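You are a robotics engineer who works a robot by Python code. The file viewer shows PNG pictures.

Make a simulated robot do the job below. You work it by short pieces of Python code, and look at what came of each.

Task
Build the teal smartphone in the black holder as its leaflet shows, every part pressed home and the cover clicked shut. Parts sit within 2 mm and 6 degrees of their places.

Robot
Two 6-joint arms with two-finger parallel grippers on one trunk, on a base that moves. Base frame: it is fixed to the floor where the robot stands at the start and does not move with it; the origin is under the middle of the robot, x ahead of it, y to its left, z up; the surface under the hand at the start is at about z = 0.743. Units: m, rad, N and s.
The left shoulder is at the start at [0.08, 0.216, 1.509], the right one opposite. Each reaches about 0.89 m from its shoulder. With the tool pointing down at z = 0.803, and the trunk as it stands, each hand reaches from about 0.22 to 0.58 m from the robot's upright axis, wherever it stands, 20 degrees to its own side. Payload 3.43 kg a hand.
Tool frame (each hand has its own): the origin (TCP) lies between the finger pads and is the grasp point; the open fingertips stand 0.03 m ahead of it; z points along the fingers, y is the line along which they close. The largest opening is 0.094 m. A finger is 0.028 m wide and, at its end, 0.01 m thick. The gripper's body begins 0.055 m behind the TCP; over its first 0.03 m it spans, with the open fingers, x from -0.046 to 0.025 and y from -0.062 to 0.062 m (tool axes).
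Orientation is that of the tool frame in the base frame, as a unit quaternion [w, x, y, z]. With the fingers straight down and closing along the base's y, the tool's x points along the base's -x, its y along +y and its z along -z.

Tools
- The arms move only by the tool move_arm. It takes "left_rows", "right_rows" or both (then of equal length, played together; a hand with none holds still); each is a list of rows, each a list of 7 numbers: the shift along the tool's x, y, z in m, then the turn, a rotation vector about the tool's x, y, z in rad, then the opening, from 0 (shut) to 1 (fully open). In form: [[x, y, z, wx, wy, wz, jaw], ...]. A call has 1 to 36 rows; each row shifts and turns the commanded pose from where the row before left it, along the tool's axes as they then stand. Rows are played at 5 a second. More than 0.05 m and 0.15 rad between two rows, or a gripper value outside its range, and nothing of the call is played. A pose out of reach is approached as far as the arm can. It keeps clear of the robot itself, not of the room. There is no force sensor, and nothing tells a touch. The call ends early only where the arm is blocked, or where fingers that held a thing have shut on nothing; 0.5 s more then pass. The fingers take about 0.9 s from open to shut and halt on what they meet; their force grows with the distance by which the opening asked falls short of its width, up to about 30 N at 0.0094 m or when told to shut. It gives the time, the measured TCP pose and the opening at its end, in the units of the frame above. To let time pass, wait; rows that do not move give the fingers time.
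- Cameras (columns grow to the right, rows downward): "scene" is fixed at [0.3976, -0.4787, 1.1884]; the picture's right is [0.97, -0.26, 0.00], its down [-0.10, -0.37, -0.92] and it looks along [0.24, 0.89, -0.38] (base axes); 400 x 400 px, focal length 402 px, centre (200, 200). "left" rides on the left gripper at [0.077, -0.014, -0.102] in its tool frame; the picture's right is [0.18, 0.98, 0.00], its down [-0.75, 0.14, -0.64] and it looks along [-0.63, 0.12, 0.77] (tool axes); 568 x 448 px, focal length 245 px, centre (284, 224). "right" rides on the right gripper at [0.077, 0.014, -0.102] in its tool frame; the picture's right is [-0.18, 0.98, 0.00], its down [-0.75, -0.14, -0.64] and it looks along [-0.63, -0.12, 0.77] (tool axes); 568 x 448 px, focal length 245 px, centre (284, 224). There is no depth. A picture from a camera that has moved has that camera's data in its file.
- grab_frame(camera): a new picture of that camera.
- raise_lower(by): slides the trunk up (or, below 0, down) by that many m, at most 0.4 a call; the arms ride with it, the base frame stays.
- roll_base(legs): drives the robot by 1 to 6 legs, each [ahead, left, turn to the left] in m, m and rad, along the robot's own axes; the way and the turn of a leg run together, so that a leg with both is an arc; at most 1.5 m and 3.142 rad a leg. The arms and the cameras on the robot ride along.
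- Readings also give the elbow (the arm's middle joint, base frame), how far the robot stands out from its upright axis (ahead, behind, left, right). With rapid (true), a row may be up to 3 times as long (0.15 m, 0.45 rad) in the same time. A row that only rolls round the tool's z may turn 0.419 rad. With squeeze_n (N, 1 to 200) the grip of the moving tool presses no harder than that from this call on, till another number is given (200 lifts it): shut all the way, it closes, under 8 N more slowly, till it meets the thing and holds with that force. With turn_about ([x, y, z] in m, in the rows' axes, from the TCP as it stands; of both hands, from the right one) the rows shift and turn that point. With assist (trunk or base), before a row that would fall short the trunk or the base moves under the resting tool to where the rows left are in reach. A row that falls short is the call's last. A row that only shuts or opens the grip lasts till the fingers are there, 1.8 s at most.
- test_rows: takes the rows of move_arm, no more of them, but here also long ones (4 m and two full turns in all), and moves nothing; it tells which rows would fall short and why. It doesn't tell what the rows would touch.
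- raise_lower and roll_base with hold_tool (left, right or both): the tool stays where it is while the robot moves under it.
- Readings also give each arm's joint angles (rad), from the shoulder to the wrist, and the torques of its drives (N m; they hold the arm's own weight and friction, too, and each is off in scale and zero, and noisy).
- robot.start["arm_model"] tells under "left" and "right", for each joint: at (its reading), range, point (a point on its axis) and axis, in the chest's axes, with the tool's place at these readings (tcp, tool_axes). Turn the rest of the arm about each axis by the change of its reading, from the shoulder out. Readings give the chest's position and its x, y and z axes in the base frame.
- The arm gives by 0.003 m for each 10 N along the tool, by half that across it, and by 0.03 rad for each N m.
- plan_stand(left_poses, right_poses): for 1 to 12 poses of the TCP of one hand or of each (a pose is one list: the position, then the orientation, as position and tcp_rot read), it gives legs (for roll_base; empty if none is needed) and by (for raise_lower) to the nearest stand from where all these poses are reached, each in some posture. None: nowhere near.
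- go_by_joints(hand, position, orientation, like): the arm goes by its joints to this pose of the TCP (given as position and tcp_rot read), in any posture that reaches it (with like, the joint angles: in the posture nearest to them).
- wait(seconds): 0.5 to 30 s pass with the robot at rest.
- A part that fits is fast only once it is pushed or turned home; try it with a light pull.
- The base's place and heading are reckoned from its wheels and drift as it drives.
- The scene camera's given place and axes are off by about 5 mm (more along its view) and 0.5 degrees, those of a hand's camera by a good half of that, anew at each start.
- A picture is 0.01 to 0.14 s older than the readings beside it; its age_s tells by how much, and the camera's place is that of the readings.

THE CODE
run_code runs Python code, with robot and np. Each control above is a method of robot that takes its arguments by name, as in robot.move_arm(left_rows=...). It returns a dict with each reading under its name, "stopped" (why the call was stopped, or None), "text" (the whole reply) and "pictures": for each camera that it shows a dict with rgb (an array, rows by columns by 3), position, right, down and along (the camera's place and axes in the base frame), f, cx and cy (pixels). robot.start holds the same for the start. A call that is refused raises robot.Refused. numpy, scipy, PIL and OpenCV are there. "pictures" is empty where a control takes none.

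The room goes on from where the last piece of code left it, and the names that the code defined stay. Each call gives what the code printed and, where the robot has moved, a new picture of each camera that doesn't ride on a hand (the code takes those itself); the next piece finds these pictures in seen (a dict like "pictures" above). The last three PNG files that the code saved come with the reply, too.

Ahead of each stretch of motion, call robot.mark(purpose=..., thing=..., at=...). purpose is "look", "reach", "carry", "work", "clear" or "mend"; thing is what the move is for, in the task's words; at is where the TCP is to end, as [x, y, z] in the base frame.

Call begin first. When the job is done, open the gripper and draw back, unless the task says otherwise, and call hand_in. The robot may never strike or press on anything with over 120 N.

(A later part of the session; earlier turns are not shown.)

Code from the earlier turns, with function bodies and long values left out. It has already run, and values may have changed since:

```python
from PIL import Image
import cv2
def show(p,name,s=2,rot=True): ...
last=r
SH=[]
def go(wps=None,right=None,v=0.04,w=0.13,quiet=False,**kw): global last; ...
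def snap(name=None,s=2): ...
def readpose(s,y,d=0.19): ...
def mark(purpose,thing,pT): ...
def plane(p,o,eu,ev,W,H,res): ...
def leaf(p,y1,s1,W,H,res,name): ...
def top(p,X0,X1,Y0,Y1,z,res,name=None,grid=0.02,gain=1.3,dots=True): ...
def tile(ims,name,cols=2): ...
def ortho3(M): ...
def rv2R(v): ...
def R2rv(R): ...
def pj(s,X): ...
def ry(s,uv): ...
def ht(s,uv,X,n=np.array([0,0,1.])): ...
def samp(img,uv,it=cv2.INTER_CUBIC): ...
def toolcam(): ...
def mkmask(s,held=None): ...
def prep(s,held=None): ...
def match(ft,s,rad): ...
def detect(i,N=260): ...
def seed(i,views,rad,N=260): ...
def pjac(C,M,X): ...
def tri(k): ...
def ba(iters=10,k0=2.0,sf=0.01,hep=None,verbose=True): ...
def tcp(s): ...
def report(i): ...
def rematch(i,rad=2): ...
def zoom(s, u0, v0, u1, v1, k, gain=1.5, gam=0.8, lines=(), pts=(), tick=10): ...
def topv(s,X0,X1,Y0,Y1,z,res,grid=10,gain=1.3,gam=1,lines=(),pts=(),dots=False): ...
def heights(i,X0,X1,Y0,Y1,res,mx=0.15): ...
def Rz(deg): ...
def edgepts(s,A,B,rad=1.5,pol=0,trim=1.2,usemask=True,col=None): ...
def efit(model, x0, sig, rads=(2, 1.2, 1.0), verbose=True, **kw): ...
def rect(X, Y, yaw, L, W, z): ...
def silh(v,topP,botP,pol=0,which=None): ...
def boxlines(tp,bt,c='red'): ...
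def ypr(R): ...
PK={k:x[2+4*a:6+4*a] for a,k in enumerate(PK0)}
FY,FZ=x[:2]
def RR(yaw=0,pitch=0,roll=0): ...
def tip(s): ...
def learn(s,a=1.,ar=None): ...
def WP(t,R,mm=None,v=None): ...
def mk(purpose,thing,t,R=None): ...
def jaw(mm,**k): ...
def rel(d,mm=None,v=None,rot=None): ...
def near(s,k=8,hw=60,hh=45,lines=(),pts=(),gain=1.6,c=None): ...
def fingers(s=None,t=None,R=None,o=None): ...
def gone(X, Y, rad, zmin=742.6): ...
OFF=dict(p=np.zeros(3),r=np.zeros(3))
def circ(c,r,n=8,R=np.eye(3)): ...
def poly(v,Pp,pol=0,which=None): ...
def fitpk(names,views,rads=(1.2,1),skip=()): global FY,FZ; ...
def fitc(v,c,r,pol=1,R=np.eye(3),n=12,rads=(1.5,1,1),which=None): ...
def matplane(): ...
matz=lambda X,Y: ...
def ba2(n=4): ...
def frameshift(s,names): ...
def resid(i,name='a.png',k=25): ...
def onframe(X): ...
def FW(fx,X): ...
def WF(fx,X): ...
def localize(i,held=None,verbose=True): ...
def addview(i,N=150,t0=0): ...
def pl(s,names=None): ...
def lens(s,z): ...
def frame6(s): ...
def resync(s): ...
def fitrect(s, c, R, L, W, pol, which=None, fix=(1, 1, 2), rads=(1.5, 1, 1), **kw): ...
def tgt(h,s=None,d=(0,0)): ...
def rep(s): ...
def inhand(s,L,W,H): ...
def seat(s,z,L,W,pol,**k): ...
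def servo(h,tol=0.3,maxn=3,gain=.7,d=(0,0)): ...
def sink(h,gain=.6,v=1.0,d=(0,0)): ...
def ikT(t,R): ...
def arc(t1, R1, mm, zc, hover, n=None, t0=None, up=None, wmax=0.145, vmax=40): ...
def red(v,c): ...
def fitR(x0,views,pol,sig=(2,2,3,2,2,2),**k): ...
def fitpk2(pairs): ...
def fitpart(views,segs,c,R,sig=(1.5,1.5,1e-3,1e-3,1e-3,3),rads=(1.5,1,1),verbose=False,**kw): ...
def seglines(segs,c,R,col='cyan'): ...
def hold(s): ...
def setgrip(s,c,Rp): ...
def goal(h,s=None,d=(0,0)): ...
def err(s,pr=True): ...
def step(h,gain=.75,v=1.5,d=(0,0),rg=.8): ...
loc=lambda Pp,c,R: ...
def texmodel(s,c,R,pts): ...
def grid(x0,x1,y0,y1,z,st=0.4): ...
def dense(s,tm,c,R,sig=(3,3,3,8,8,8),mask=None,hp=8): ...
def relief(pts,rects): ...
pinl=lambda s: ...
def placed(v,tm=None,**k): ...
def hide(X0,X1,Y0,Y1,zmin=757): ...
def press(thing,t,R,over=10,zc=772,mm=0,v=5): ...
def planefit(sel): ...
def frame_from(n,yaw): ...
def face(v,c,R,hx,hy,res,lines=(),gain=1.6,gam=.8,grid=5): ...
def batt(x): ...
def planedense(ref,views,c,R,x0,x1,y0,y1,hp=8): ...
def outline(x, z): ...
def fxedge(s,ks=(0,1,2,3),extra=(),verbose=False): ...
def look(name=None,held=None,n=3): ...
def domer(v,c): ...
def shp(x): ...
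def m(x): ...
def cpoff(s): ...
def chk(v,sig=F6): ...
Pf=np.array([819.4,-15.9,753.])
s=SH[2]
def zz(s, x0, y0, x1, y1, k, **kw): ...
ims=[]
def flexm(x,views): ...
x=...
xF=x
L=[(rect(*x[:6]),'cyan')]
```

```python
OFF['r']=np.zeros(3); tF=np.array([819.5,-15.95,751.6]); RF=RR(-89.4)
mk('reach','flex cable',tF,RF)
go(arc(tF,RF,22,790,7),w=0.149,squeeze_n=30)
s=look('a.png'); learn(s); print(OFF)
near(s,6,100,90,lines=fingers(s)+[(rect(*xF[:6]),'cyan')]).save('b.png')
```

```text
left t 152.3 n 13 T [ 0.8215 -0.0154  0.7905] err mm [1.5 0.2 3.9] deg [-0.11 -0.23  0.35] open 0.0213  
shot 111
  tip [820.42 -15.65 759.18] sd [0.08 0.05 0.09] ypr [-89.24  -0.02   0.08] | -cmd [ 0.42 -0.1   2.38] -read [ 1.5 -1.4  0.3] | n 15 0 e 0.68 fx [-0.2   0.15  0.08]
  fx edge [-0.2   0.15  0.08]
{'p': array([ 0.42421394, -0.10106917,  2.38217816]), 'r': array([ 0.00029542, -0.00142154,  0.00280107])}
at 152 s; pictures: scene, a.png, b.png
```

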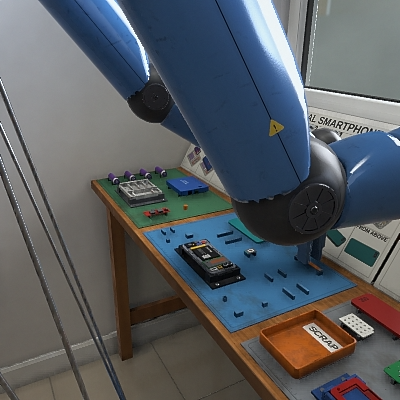

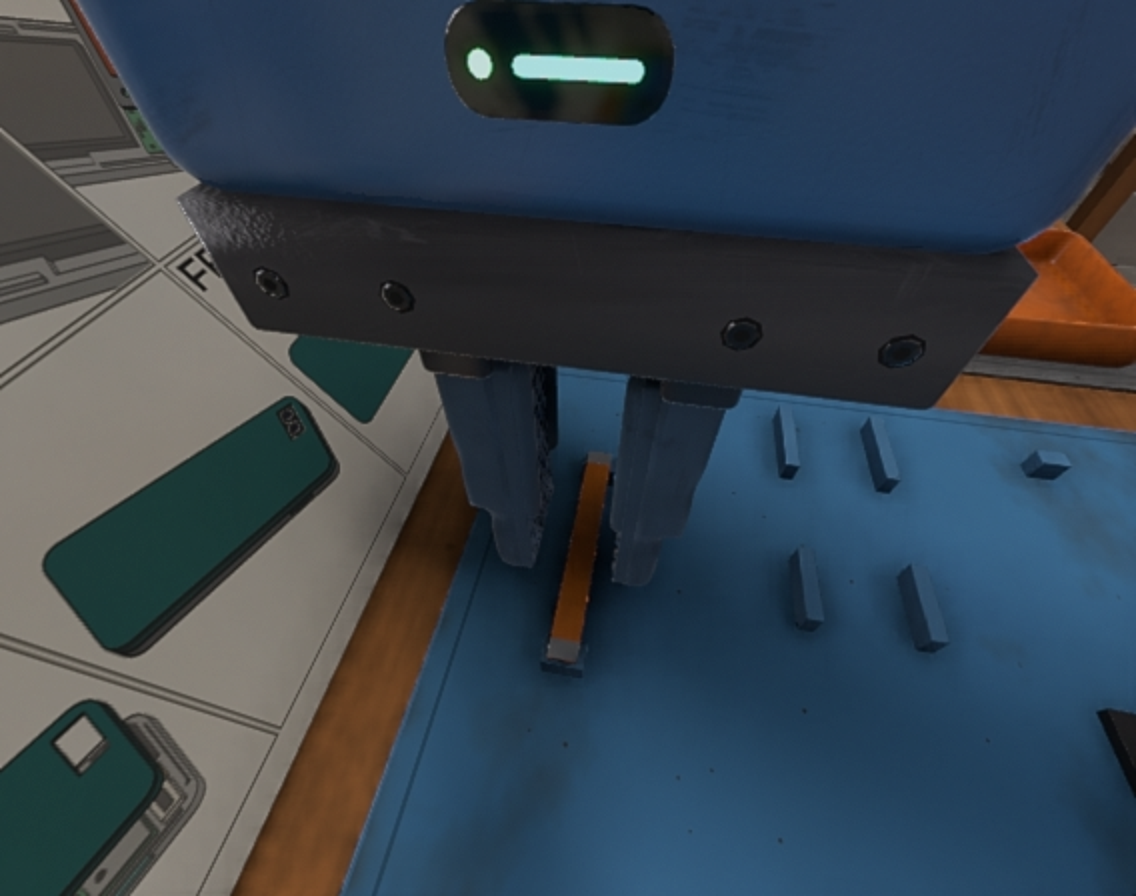

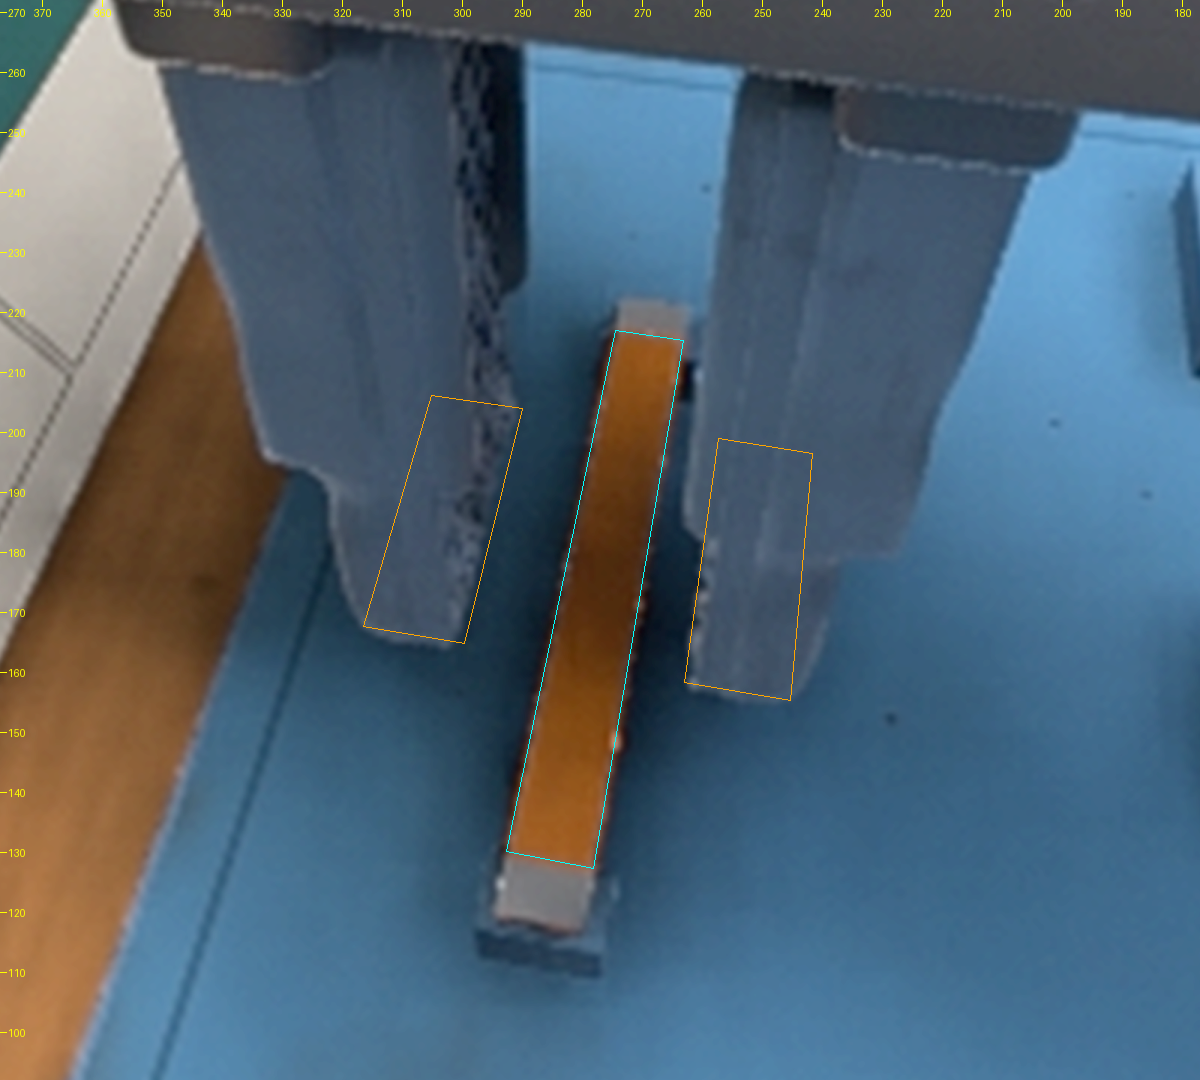

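```python
x=efit(lambda x:flexm(x,[63,64,65,83,94,106,111]),xF,[2,2,2,2,3,2,1],col=[1,0,-1],rads=(1.5,1,1),verbose=False); print(x.round(2)); xF=x
OFF['r']*=0.5
go([WP(tF+[0.3,0,0],RF,14,4)]); s=look(); 
near(s,8,60,70,lines=fingers(s)+[(rect(*xF[:6]),'cyan')]).save('b.png')
```

```text
[819.56 -16.01   0.64   8.24  62.4  752.67   0.27]
left t 153.2 n 2 T [ 0.8207 -0.0147  0.7828] err mm [1.3 1.2 3.8] deg [-0.1  -0.27  0.43] open 0.0146  
shot 112
  tip [819.44 -15.68 751.99] sd [0.15 0.1  0.15] ypr [-89.43   0.08  -0.12] | -cmd [0.07 0.17 2.77] -read [-0.8 -0.8  0.3] | n 10 0 e 1.09 fx [-0.2   0.15  0.08]
  fx edge [-0.2   0.15  0.08]
at 153 s; pictures: scene, b.png
```

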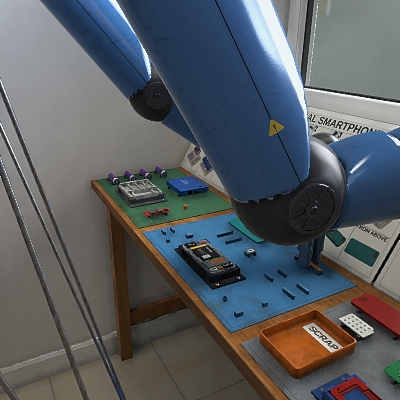

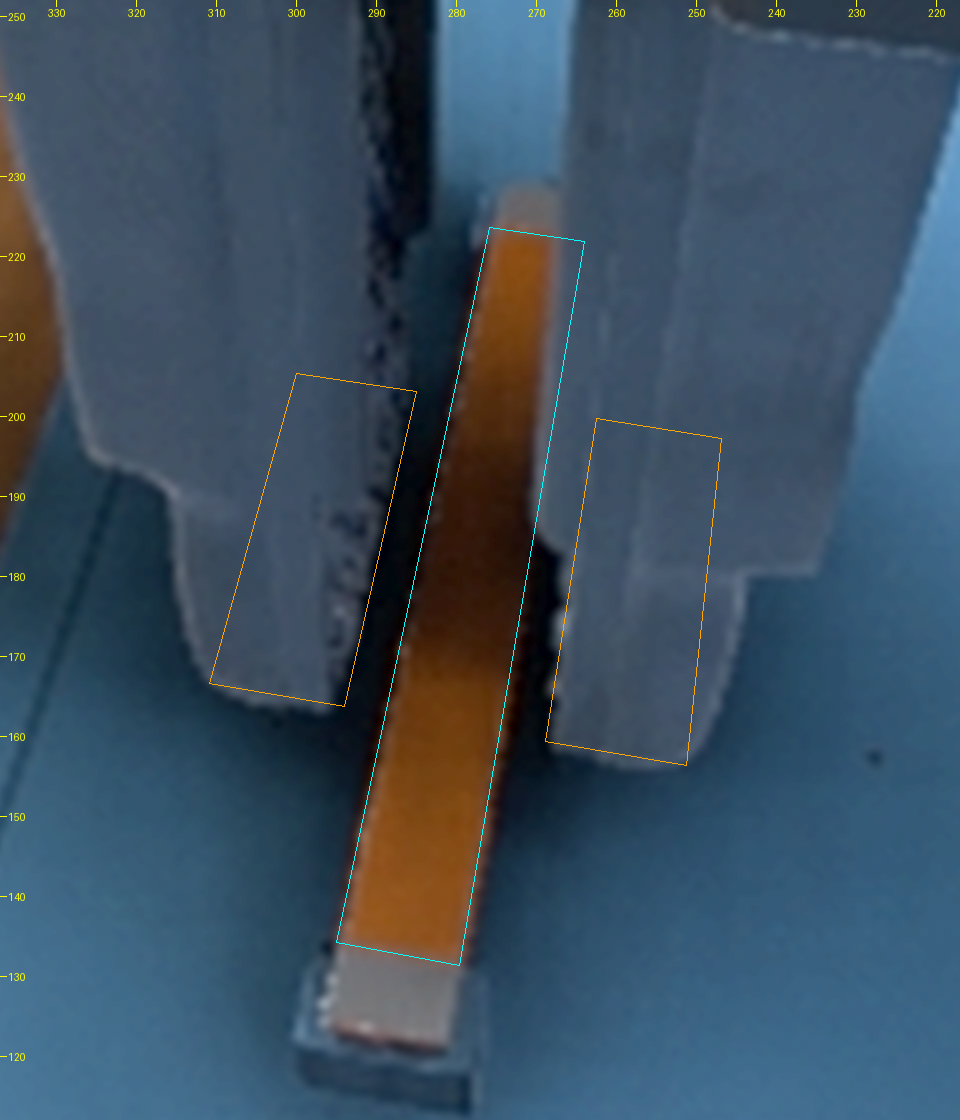

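```python
s0=SH[-1]
go([rel([0,0,-0.4]),(None,None,0)],squeeze_n=6); s=look(); 
near(s,8,60,70,lines=fingers(s)+[(rect(*xF[:6]),'cyan')]).save('b.png')
```

```text
left t 154.1 n 2 T [ 0.8209 -0.0147  0.7817] err mm [1.5 1.1 3.1] deg [-0.03 -0.36 -0.15] open 0.0077  
shot 113
  tip [820.07 -15.85 750.26] sd [0.17 0.11 0.23] ypr [-89.81  -0.06   0.56] | -cmd [ 0.7  -0.    1.44] -read [-0.7 -0.5  0.1] | n 7 0 e 0.77 fx [-0.2   0.15  0.08]
  fx edge [-0.2   0.15  0.08]
at 154 s; pictures: scene, b.png
```

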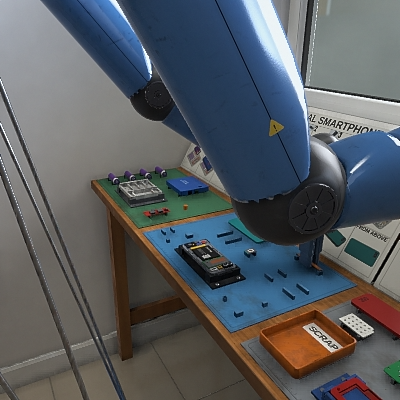

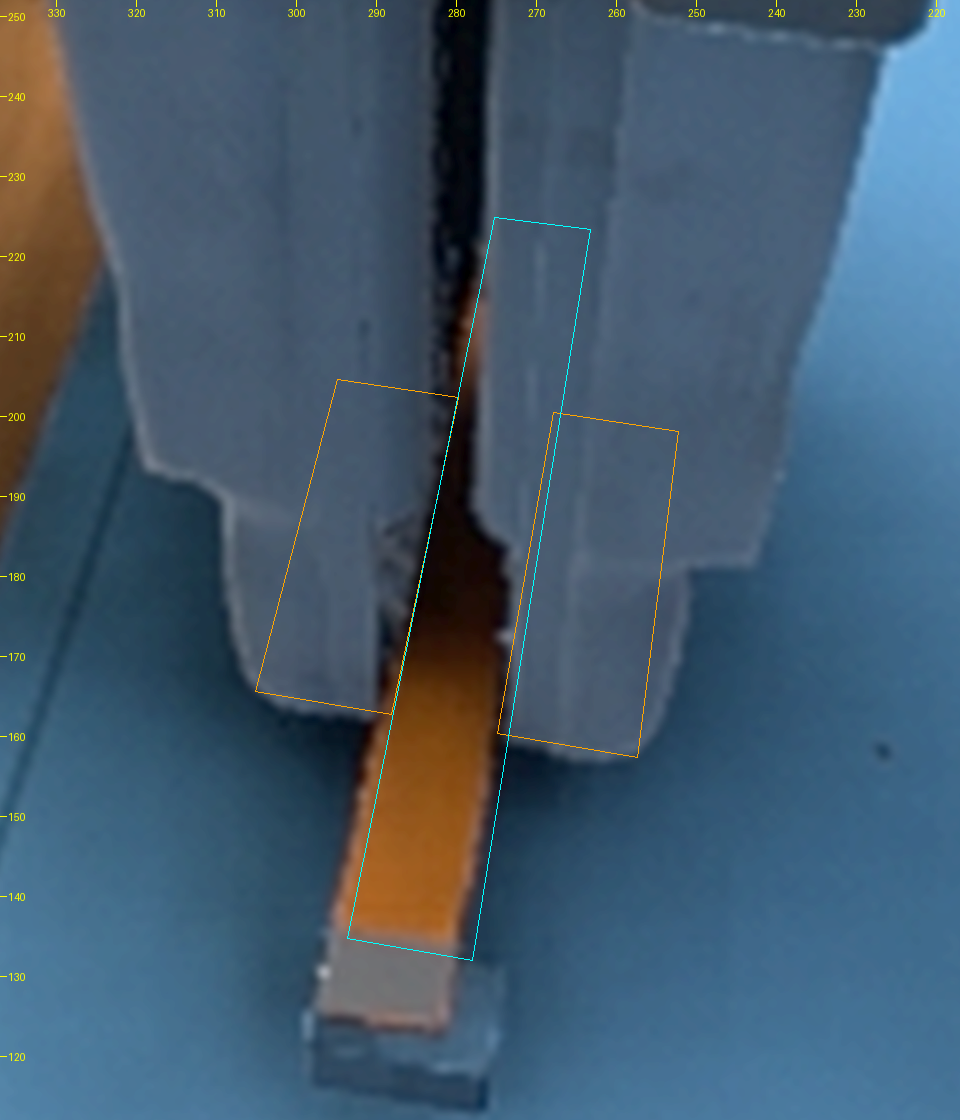

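```python
s=SH[113]; s0=SH[112]
cF=np.array([xF[0],xF[1],xF[5]]); RFp=Rz(xF[2])
def nearm(v,x):
    # near half of the flex: dx at centre, yaw, W, y of boundary, y of end ; on plane z=cF z
    dx,yaw,W,yb=x
    f=lambda a,b: cF+RFp@Rz(yaw)@[a,b,0]+[dx,0,0]
    return [(v,f(W/2,15),f(W/2,yb),-1),(v,f(W/2,yb),f(-W/2,yb),-1),(v,f(-W/2,yb),f(-W/2,15),-1)]
for v in (111,112,113):
    efit(lambda x:nearm(v,x),[1 if v==113 else 0,0,8.2,30.5],[3,3,1,3],col=[1,0,-1],rads=(2,1.2,1),usemask=False)
tile([near(SH[v],14,22,32,c=cF+[0,28,0],gain=2) for v in (112,113)],'a.png',2)
sc=seen['scene']; Image.fromarray(sc['rgb'][235:290,285:340]).resize((880,880),Image.LANCZOS).save('b.png')
print(SH[112]['read']['left_position'],SH[113]['read']['left_position'])
```

```text
fit [-0.24 -0.6   8.39 30.93] sd [0.1  0.25 0.04 0.03]
   edge res px [(0.01, 26), (-0.0, 13), (-0.01, 26)]
fit [-0.2  -0.18  8.37 31.08] sd [0.09 0.22 0.04 0.03]
   edge res px [(-0.01, 27), (-0.02, 14), (0.02, 27)]
fit [ 0.96 -0.22  8.29 30.43] sd [0.11 0.27 0.04 0.04]
   edge res px [(-0.01, 26), (0.01, 14), (-0.02, 26)]
[0.8038, 0.1661, 0.7828] [0.8041, 0.1661, 0.7817]
at 154 s; pictures: a.png, b.png
```

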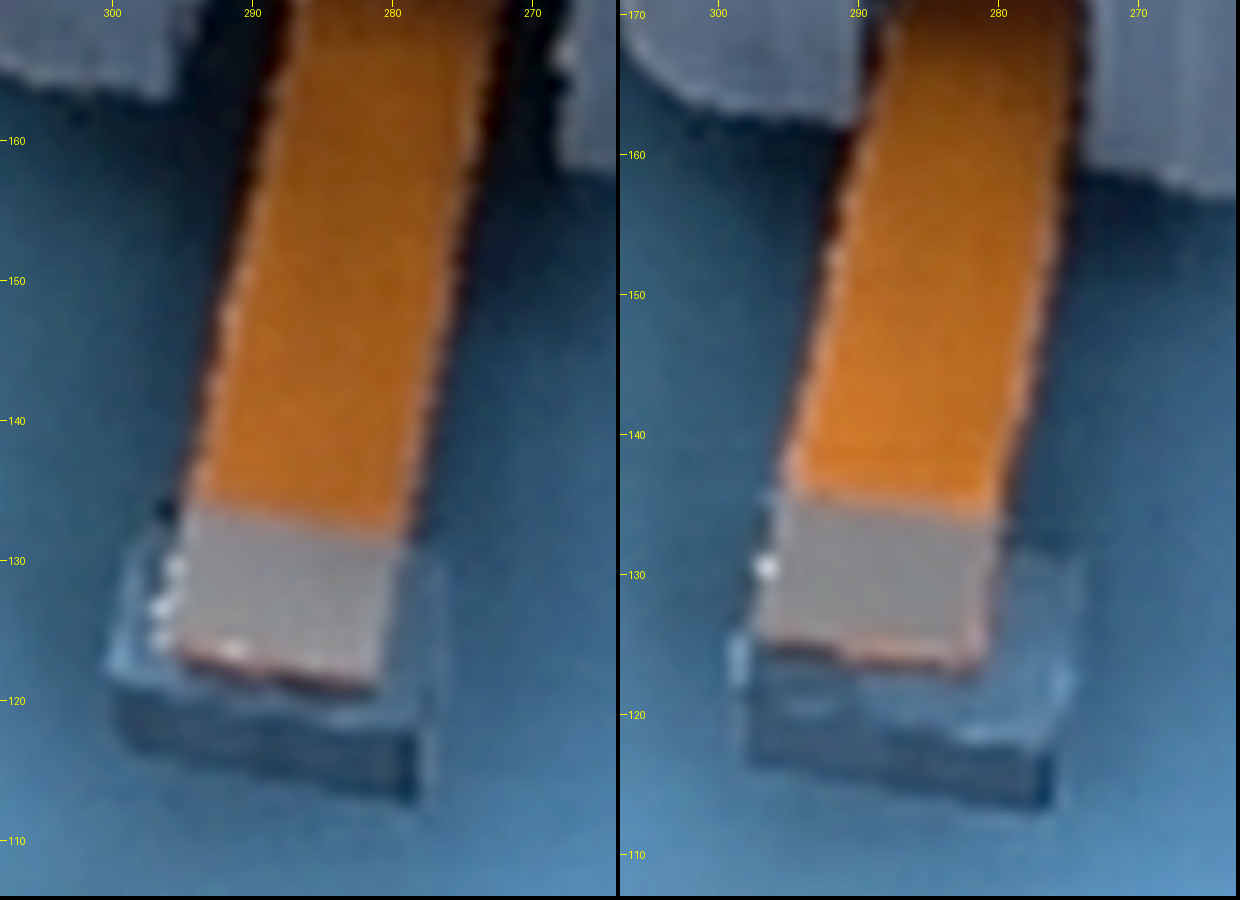

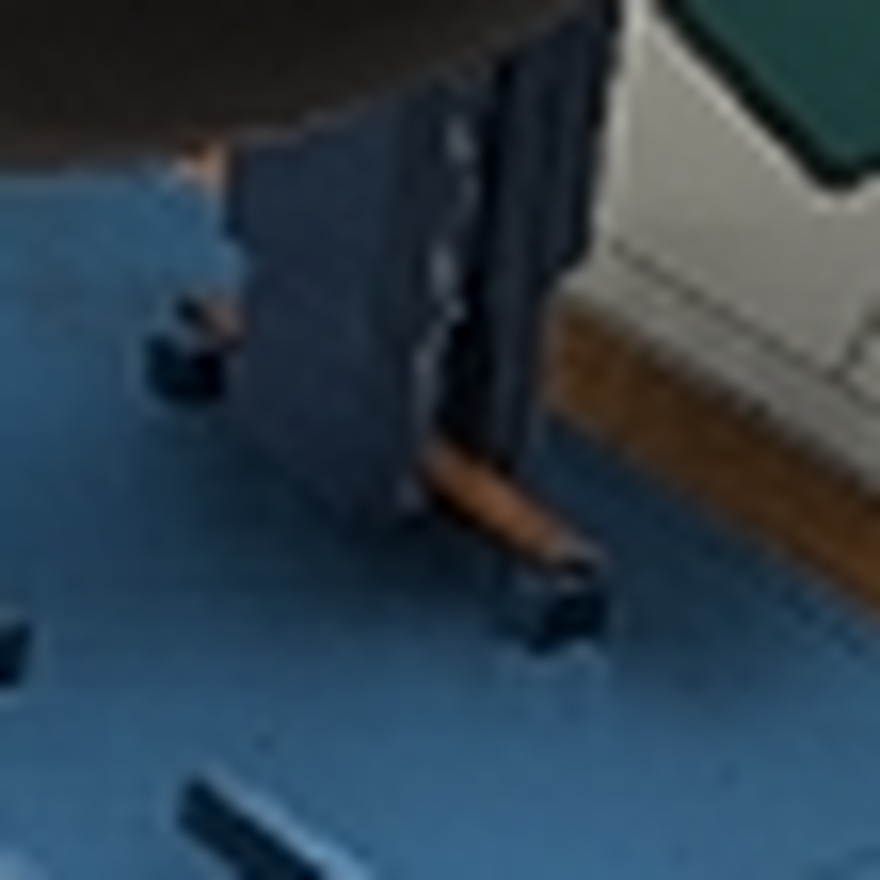

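```python
s=SH[113]
setgrip(s,np.array([820.5,-16.05,754.1]),Rz(0.3)); PLACE=np.array([642.4,100.0,767.4]); HB=[-40,40,-7,7,22,32]
gone(819.5,-16,40,751.5)
FXFIX=np.array([-0.1,0.1,0.1]); s['fx']=FXFIX.copy()
t,R=goal(2.5); print(t,ypr(R))
mk('carry','flex cable',t,R)
w0=[rel([0,0,8],None,8)]
OFF['r']=np.zeros(3); OFF['p']=np.array([0.,0.,1.8])
go(arc(t,R,None,785,5),w=0.149)
s=look('a.png',held=HB); learn(s); err(s)
def flexl(s):
    c,Rp=hold(s); return [(rect(0,0,0,8.3,72.5,0)@Rp.T+c,'cyan'),(FW(s['fx'],rect(*PLACE[:2],FY,8.3,72.5,PLACE[2])),'red')]
near(s,6,80,90,lines=flexl(s)+pinl(s)).save('b.png')
```

```text
grip [-0.2   0.46 -3.84] [90.11  0.56 -0.06]
[641.8503605  100.30389278 766.05898551] [-89.30379244  -0.06289186   0.55853435]
left t 156.8 n 12 T [0.6426 0.1009 0.8013] err mm [1.  0.6 2.2] deg [-0.08 -0.34  0.25] open 0.0077  
shot 114
  tip [641.41 100.09 770.88] sd [0.03 0.03 0.04] ypr [-89.2   -0.2    0.78] | -cmd [-0.44 -0.21  1.63] -read [ 0.5 -1.1  0.2] | n 79 14 e 0.72 fx [-0.29 -0.05 -0.07]
  fx edge [-0.08 -0.06  0.13]
  part - place [-0.45 -0.22  7.33] rot [ 0.14 -0.22  0.1 ]
at 157 s; pictures: scene, a.png, b.png
```

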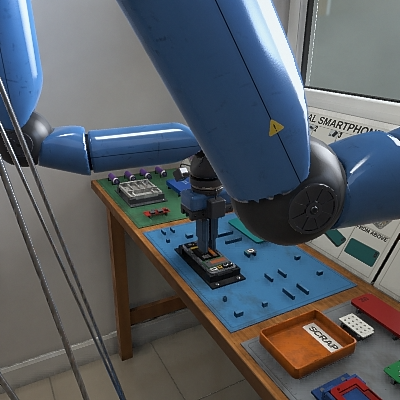

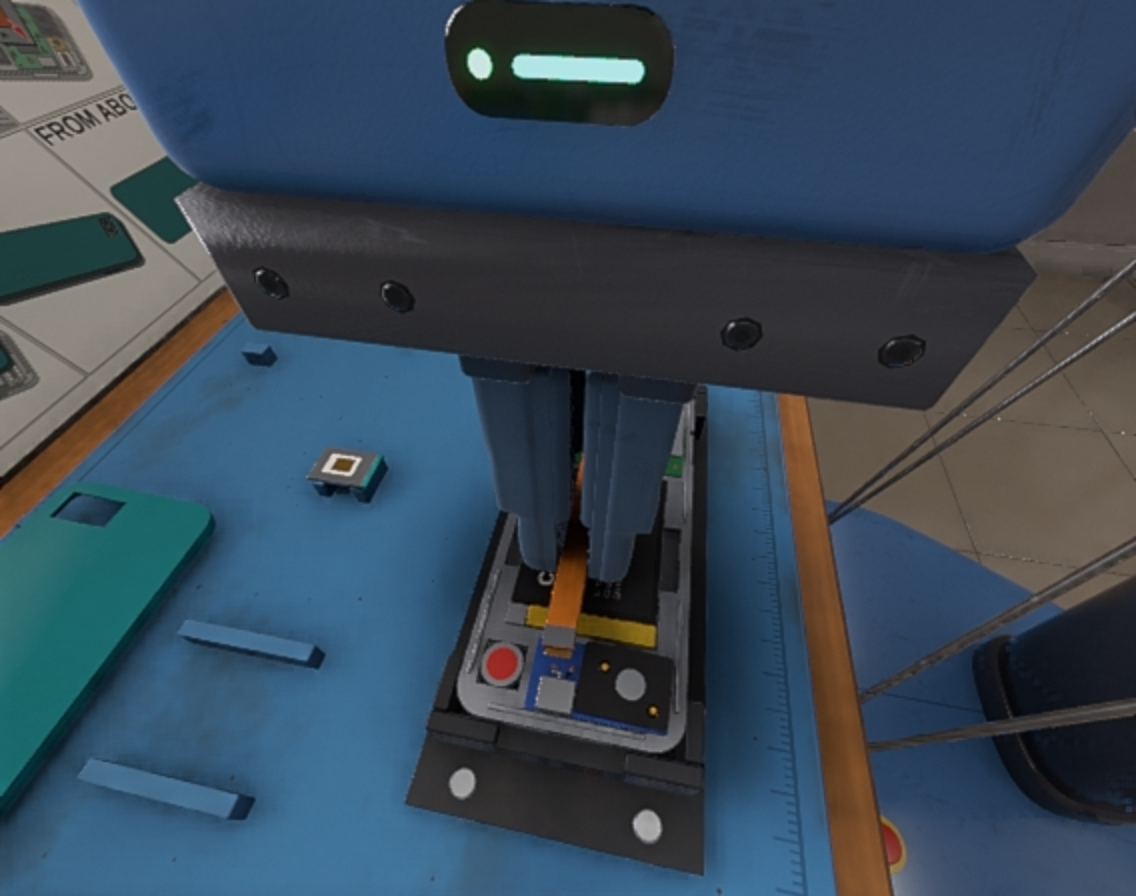

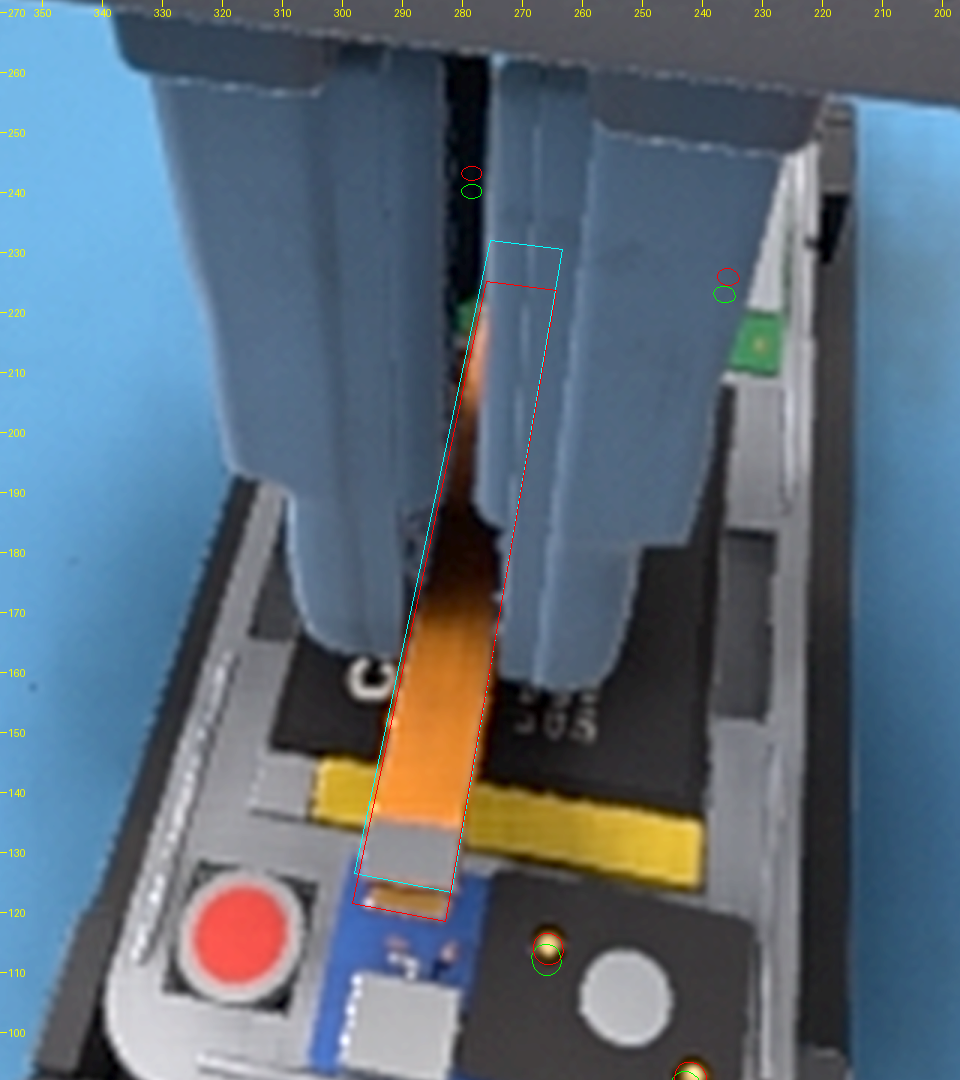

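```python
FXFIX=np.array([-0.15,0.0,0.08])
s=step(2.3,gain=0.6,v=3)
near(s,8,60,70,lines=flexl(s)+pinl(s)).save('b.png')
```

```text
shot 115
  tip [641.2  100.12 766.49] sd [0.03 0.03 0.04] ypr [-89.2   -0.21   0.77] | -cmd [-0.92 -0.32  2.26] -read [-0.9 -1.5  0.7] | n 82 12 e 0.67 fx [-0.31 -0.04  0.06]
  fx edge [-0.09 -0.08  0.13]
  part - place [-0.62 -0.09  2.93] rot [ 0.15 -0.21  0.12]
  open 0.0077 None [-0.12, 5.56, -0.87, 5.73, 0.27, -0.13, -0.09]
at 158 s; pictures: scene, b.png
```

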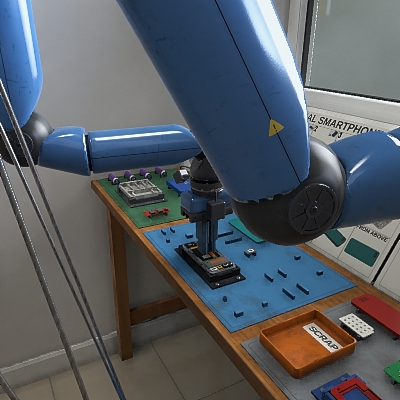

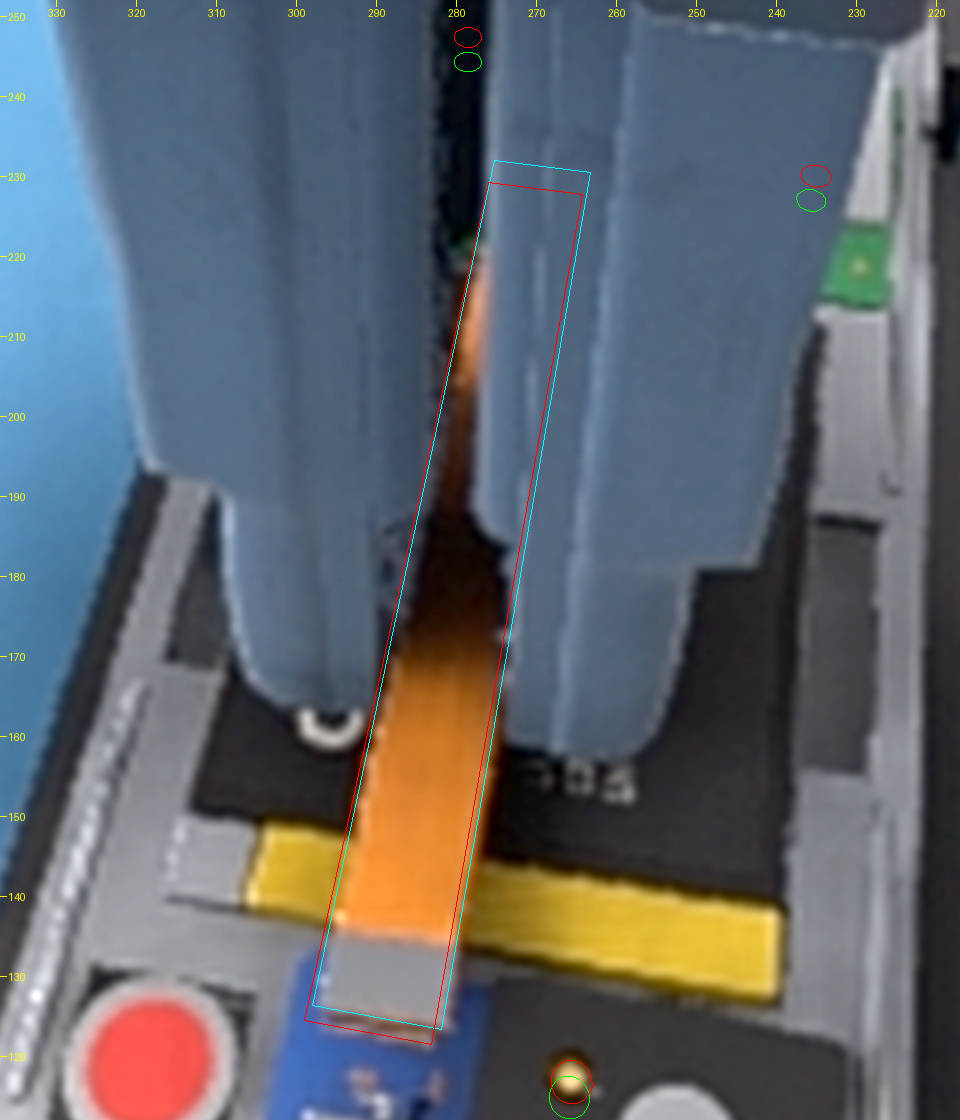

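```python
go([rel([0.6,0,-0.7])],quiet=True); s=look(held=HB); err(s); print(last['left_joint torques'])
e,_=err(s,False)
if abs(e[0])<0.6 and abs(e[1])<0.6:
    mk('clear','flex cable',tip(s)[0],tip(s)[1])
    go([(None,None,13/94)],quiet=True); s=look(held=HB); print(last['left_opening'])
near(s,8,60,70,lines=flexl(s)[1:]+pinl(s)).save('b.png')
```

```text
shot 116
  tip [641.35 100.09 766.12] sd [0.03 0.02 0.04] ypr [-89.21  -0.2    0.78] | -cmd [-1.37 -0.35  2.59] -read [-0.9 -1.5  0.7] | n 80 11 e 0.79 fx [-0.21  0.03  0.16]
  fx edge [-0.08 -0.05  0.13]
  part - place [-0.47 -0.12  2.56] rot [ 0.14 -0.22  0.12]
[0.22, 5.44, -0.88, 4.9, 0.39, 0.07, -0.13]
shot 117
  tip [641.75  99.99 766.12] sd [0.03 0.02 0.04] ypr [-89.21  -0.18   0.77] | -cmd [-0.97 -0.45  2.58] -read [-1.4 -0.7  0.4] | n 80 11 e 0.68 fx [-0.27 -0.07 -0.04]
  fx edge [-0.38 -0.14 -0.05]
0.0124
at 159 s; pictures: scene, b.png
```

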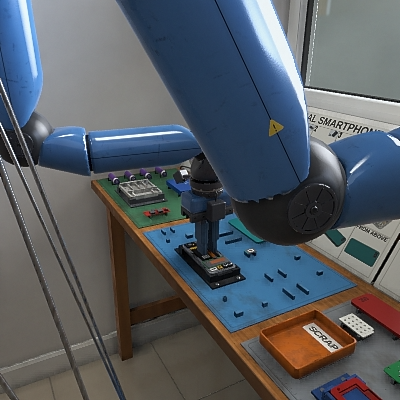

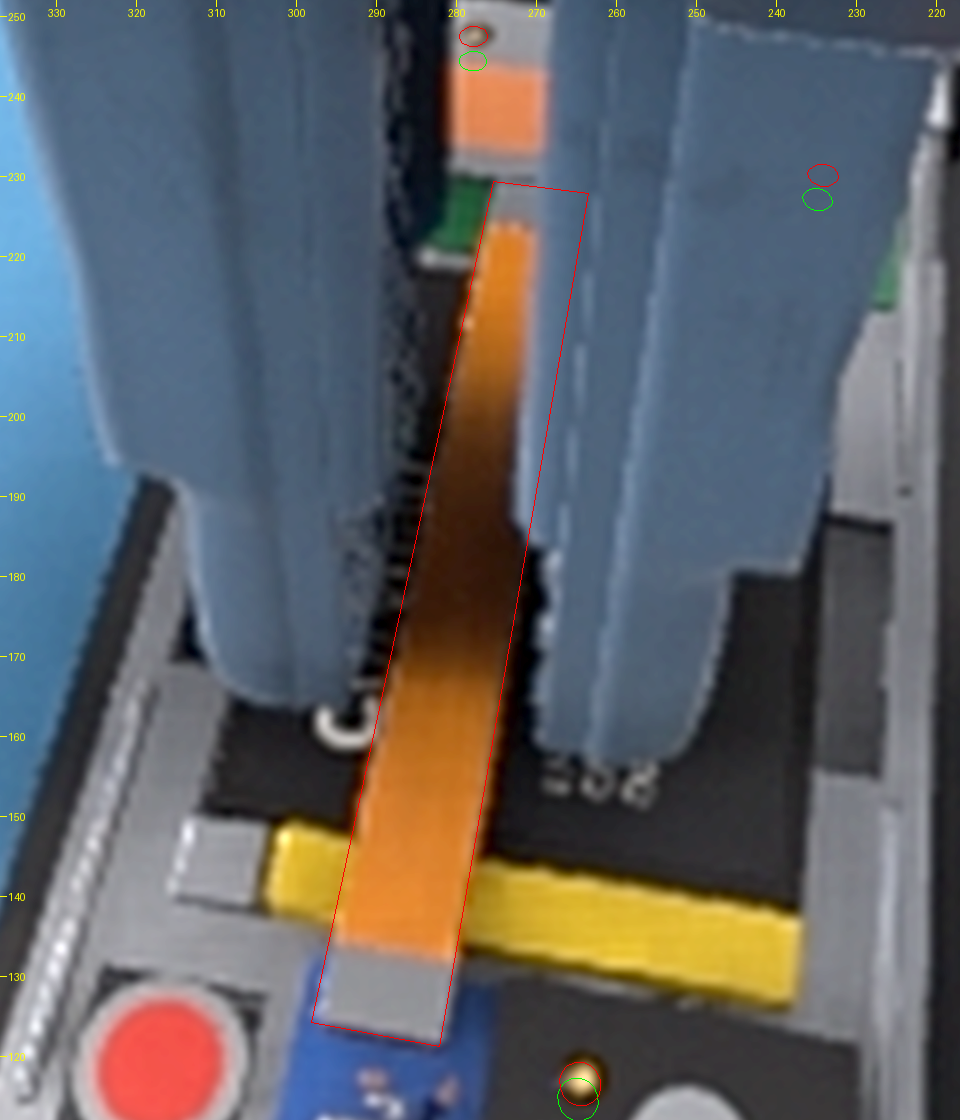

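```python
ims=[]
for i in (110,114,116,117):
    v=SH[i]; ims.append(topv(v,603,672,60,156,765.3,0.11,gain=1.7,gam=0.8,lines=pl(v)))
tile(ims,'a.png',2)
print(PK)
v=SH[117]
def flexp(v,x):
    X,Y,yaw,z=x; Pp=FW(v['fx'],rect(X,Y,yaw,8.35,62.3,z)); f=lambda a,b,t0,t1:(a+(b-a)*t0,a+(b-a)*t1)
    return [(v,*f(Pp[0],Pp[1],0,.25),-1),(v,*f(Pp[0],Pp[1],.65,1),-1),(v,Pp[1],Pp[2],-1),(v,*f(Pp[2],Pp[3],0,.35),-1),(v,*f(Pp[3],Pp[4],.5,1),-1)]
efit(lambda x:flexp(v,x),[642.4,100,FY,767.4],[2,2,2,2],col=[1,-0.5,-0.5],rads=(1.5,1,1),usemask=False)
```

```text
{'rear': array([651.63803913,  32.88156972,  21.53585622,  11.9151319 ]), 'front': array([634.07418138,  32.6057049 ,   9.57266754,   9.22611348]), 'ear': array([620.24711538,  32.441533  ,  14.02622846,   9.23404504]), 'motor': array([655.92436876, 139.74814715,  11.56007125,  11.44156523]), 'batt': array([637.27791224,  99.89537615,  42.74179703,  57.71408679])}
fit [642.3   99.87   0.88 767.79] sd [0.03 0.08 0.05 0.19]
   edge res px [(-0.05, 17), (0.01, 36), (0.03, 14), (-0.06, 36), (0.03, 4)]
at 159 s; pictures: a.png
```

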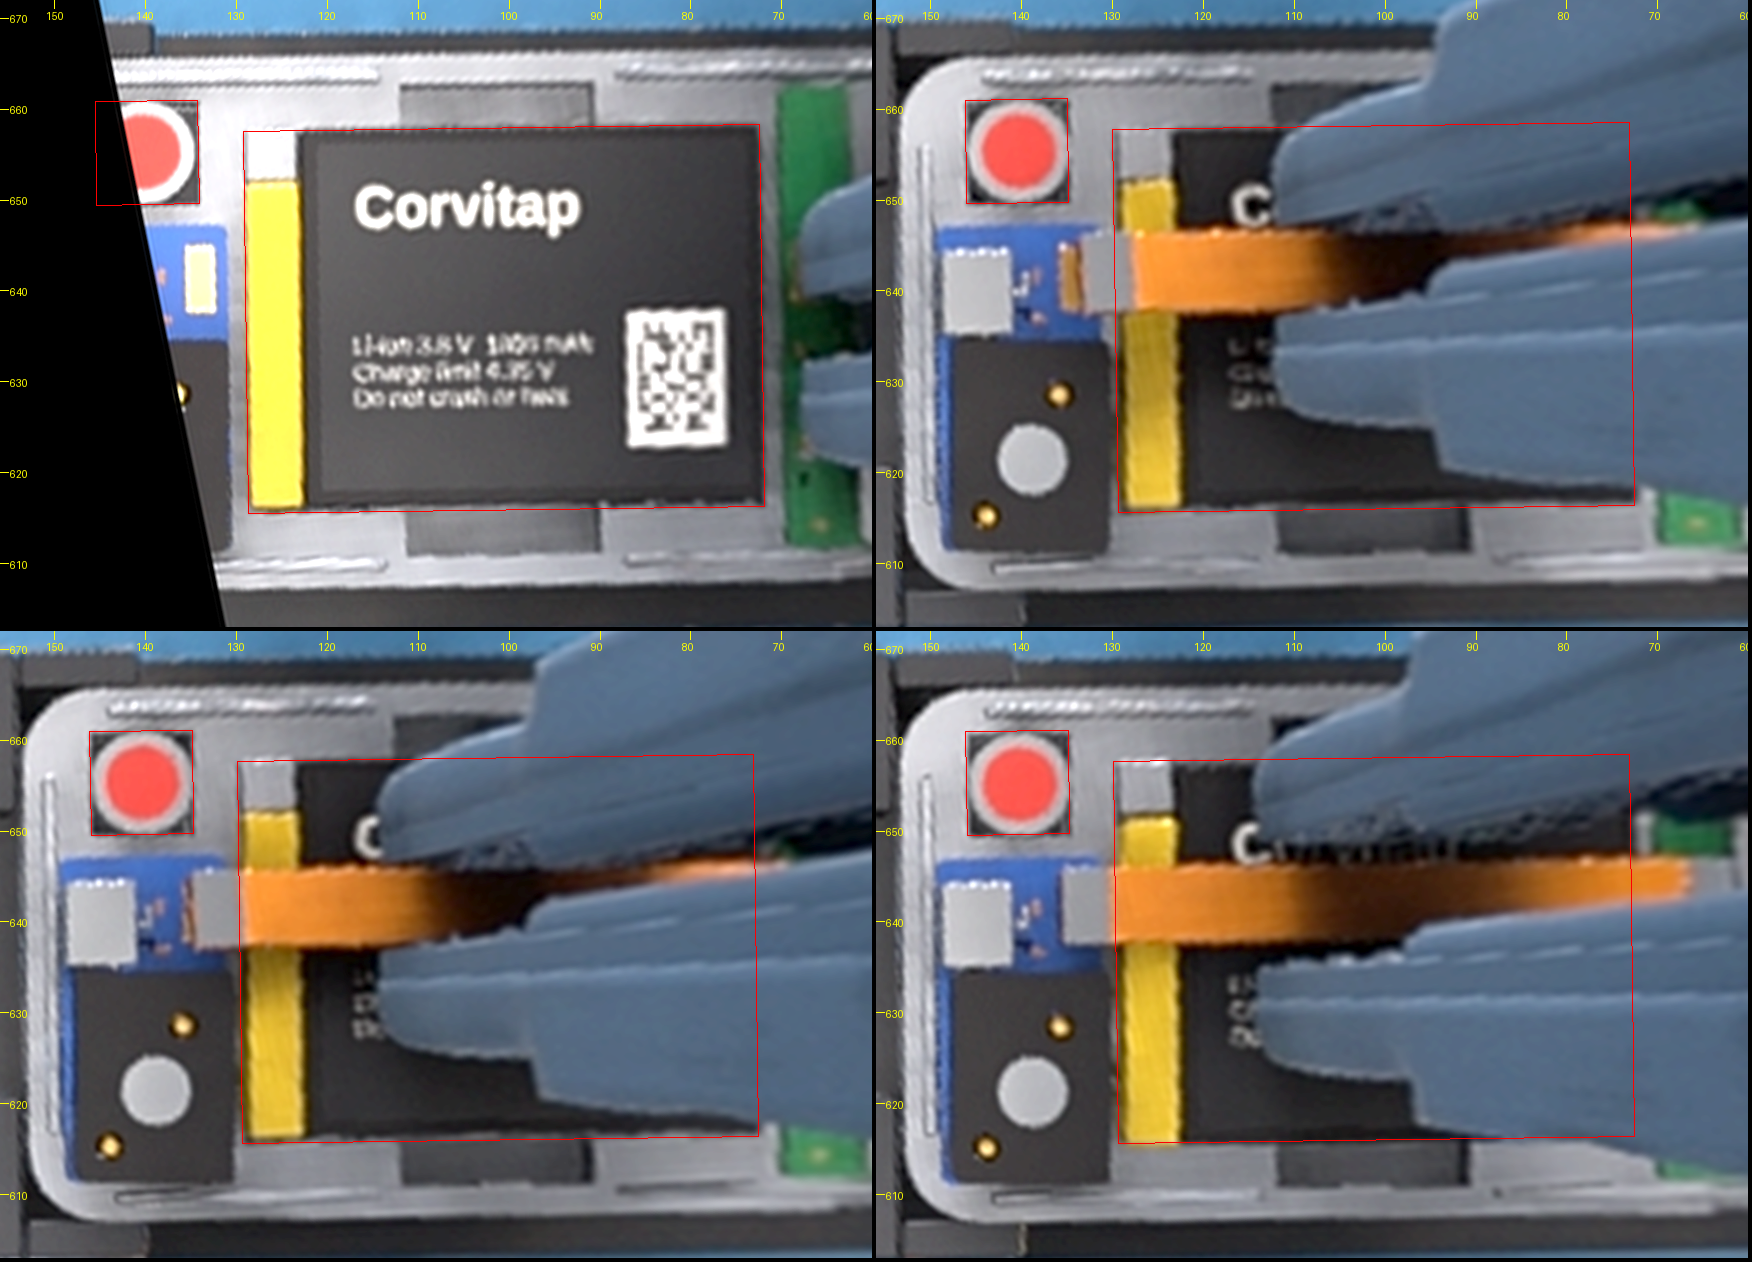

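```python
OFF['p']=np.array([-0.6,-0.3,1.8]); OFF['r']=OFF['r']*0.5
hide(636,648,62,138,763.5); hide(614,660,70,130,764)
s=press('flex cable',[642.2,99.9,768.3],RR(-89.2),over=12,zc=772)
near(s,8,60,70,lines=flexl(s)[1:]+pinl(s)).save('b.png')
def flexq(v,x):
    X,Y,yaw,z=x; Pp=FW(v['fx'],rect(X,Y,yaw,8.35,62.3,z)); f=lambda a,b,t0,t1:(a+(b-a)*t0,a+(b-a)*t1)
    return [(v,*f(Pp[0],Pp[1],.8,1),-1),(v,Pp[1],Pp[2],-1),(v,*f(Pp[2],Pp[3],0,.2),-1)]
for v in (SH[117],s): efit(lambda x:flexq(v,x),[642.3,99.87,0.88,767.79],[2,.01,.1,3],col=[1,-0.5,-0.5],rads=(1.5,1,1),usemask=False)
```

```text
shot 118
  tip [641.97  99.97 767.08] sd [0.03 0.03 0.04] ypr [-89.18  -0.04   0.31] | -cmd [-0.83 -0.23 12.58] -read [-0.3 -0.3 -0.2] | n 80 14 e 0.77 fx [-0.33 -0.12 -0.11]
  fx edge [-0.21 -0.16 -0.02]
  torque [-0.6 -6.5  0.1 -6.6  0.3  1.1  0. ] None 0.0002
fit [642.32  99.87   0.87 767.79] sd [0.05 0.01 0.1  0.09]
   edge res px [(0.03, 21), (0.0, 14), (-0.01, 21)]
fit [642.45  99.87   0.87 767.22] sd [0.05 0.01 0.1  0.09]
   edge res px [(-0.02, 14), (-0.0, 14), (-0.02, 21)]
at 161 s; pictures: scene, b.png
```

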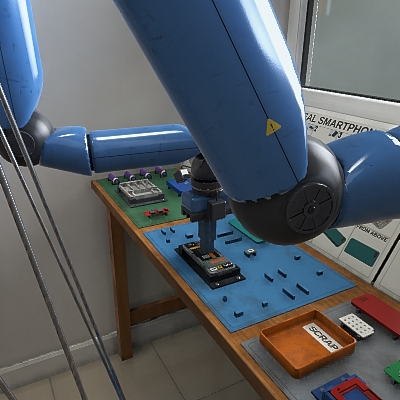

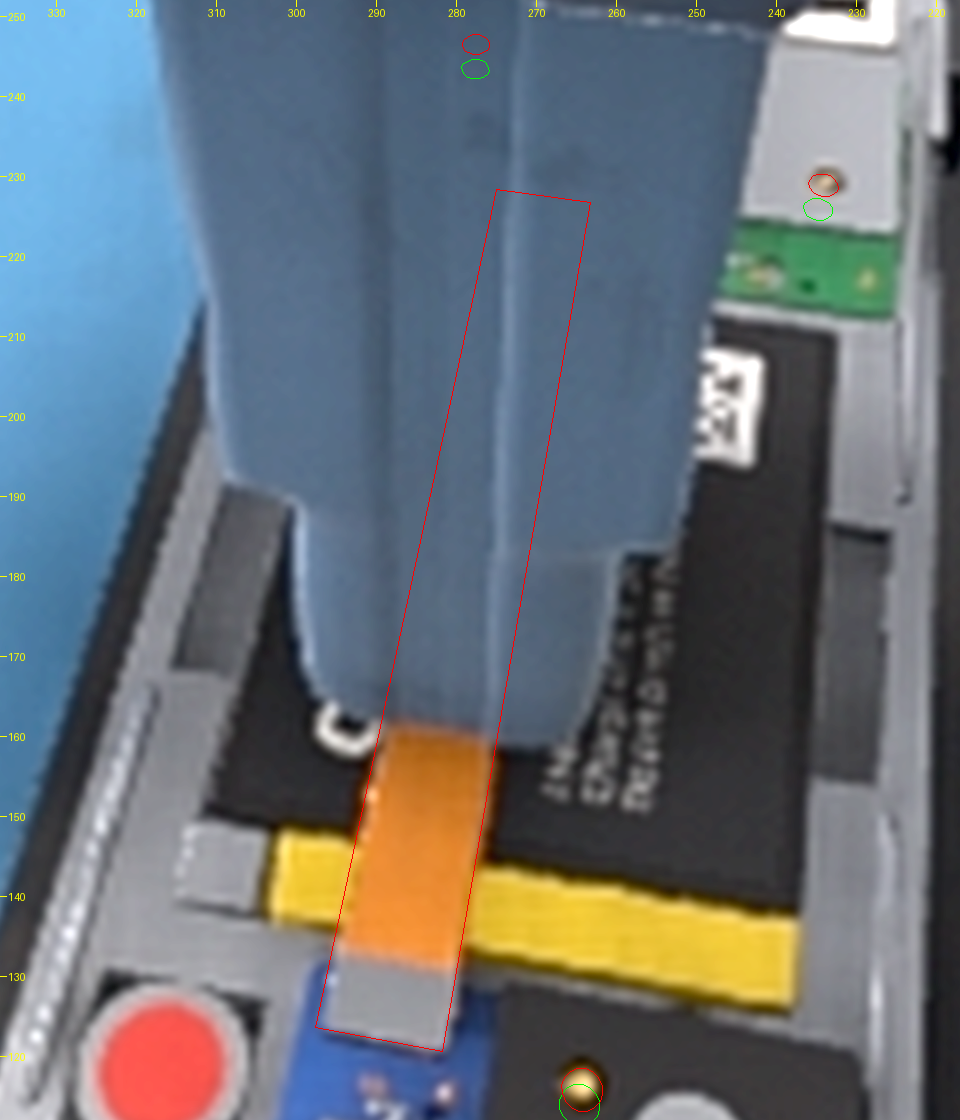

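```python
Pt=np.array([742,78,752.])
for i,v in enumerate(SH):
    u=pj(v,Pt); d=np.linalg.norm(Pt-v['C'])
    if 20<u[0]<548 and 20<u[1]<428 and d<215 and 'mask' in v and samp(v['mask'],u[None,None],cv2.INTER_NEAREST)[0,0]>0: print(i,u.round(0),round(d),v['C'].round(0))
tile([near(SH[i],7,32,30,c=Pt,gain=1.5) for i in (3,66,87,92,93,94,110,118)],'a.png',4)
Ps=np.array([608,54,761.])
tile([near(SH[i],7,42,36,c=Ps,gain=1.7) for i in (4,10,26,46,66,87)],'b.png',3)
```

```text
3 [327.  88.] 196 [658.  56. 928.]
62 [189. 234.] 214 [587. 127. 891.]
66 [439. 169.] 196 [626. 133. 900.]
67 [440. 169.] 193 [627. 132. 898.]
68 [442. 171.] 191 [628. 132. 895.]
69 [440. 172.] 192 [628. 133. 895.]
70 [445. 172.] 193 [624. 132. 895.]
87 [99. 95.] 185 [648.  26. 903.]
88 [95. 99.] 182 [647.  25. 898.]
89 [ 95. 100.] 182 [648.  25. 898.]
90 [ 93. 101.] 180 [648.  25. 895.]
91 [ 94. 101.] 180 [648.  25. 895.]
92 [ 94. 103.] 180 [648.  24. 896.]
93 [213. 166.] 154 [669. 105. 885.]
94 [208. 176.] 145 [668. 105. 873.]
95 [209. 175.] 145 [668. 105. 874.]
106 [455. 137.] 193 [626. 112. 903.]
107 [459. 140.] 190 [626. 112. 899.]
108 [460. 141.] 188 [627. 112. 896.]
109 [461. 142.] 188 [627. 112. 896.]
110 [445. 167.] 194 [623. 129. 897.]
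114 [399. 216.] 211 [628. 175. 901.]
115 [402. 219.] 208 [628. 175. 897.]
116 [402. 220.] 208 [628. 175. 896.]
117 [401. 220.] 207 [629. 175. 896.]
118 [401. 219.] 208 [630. 175. 897.]
at 161 s; pictures: a.png, b.png
```

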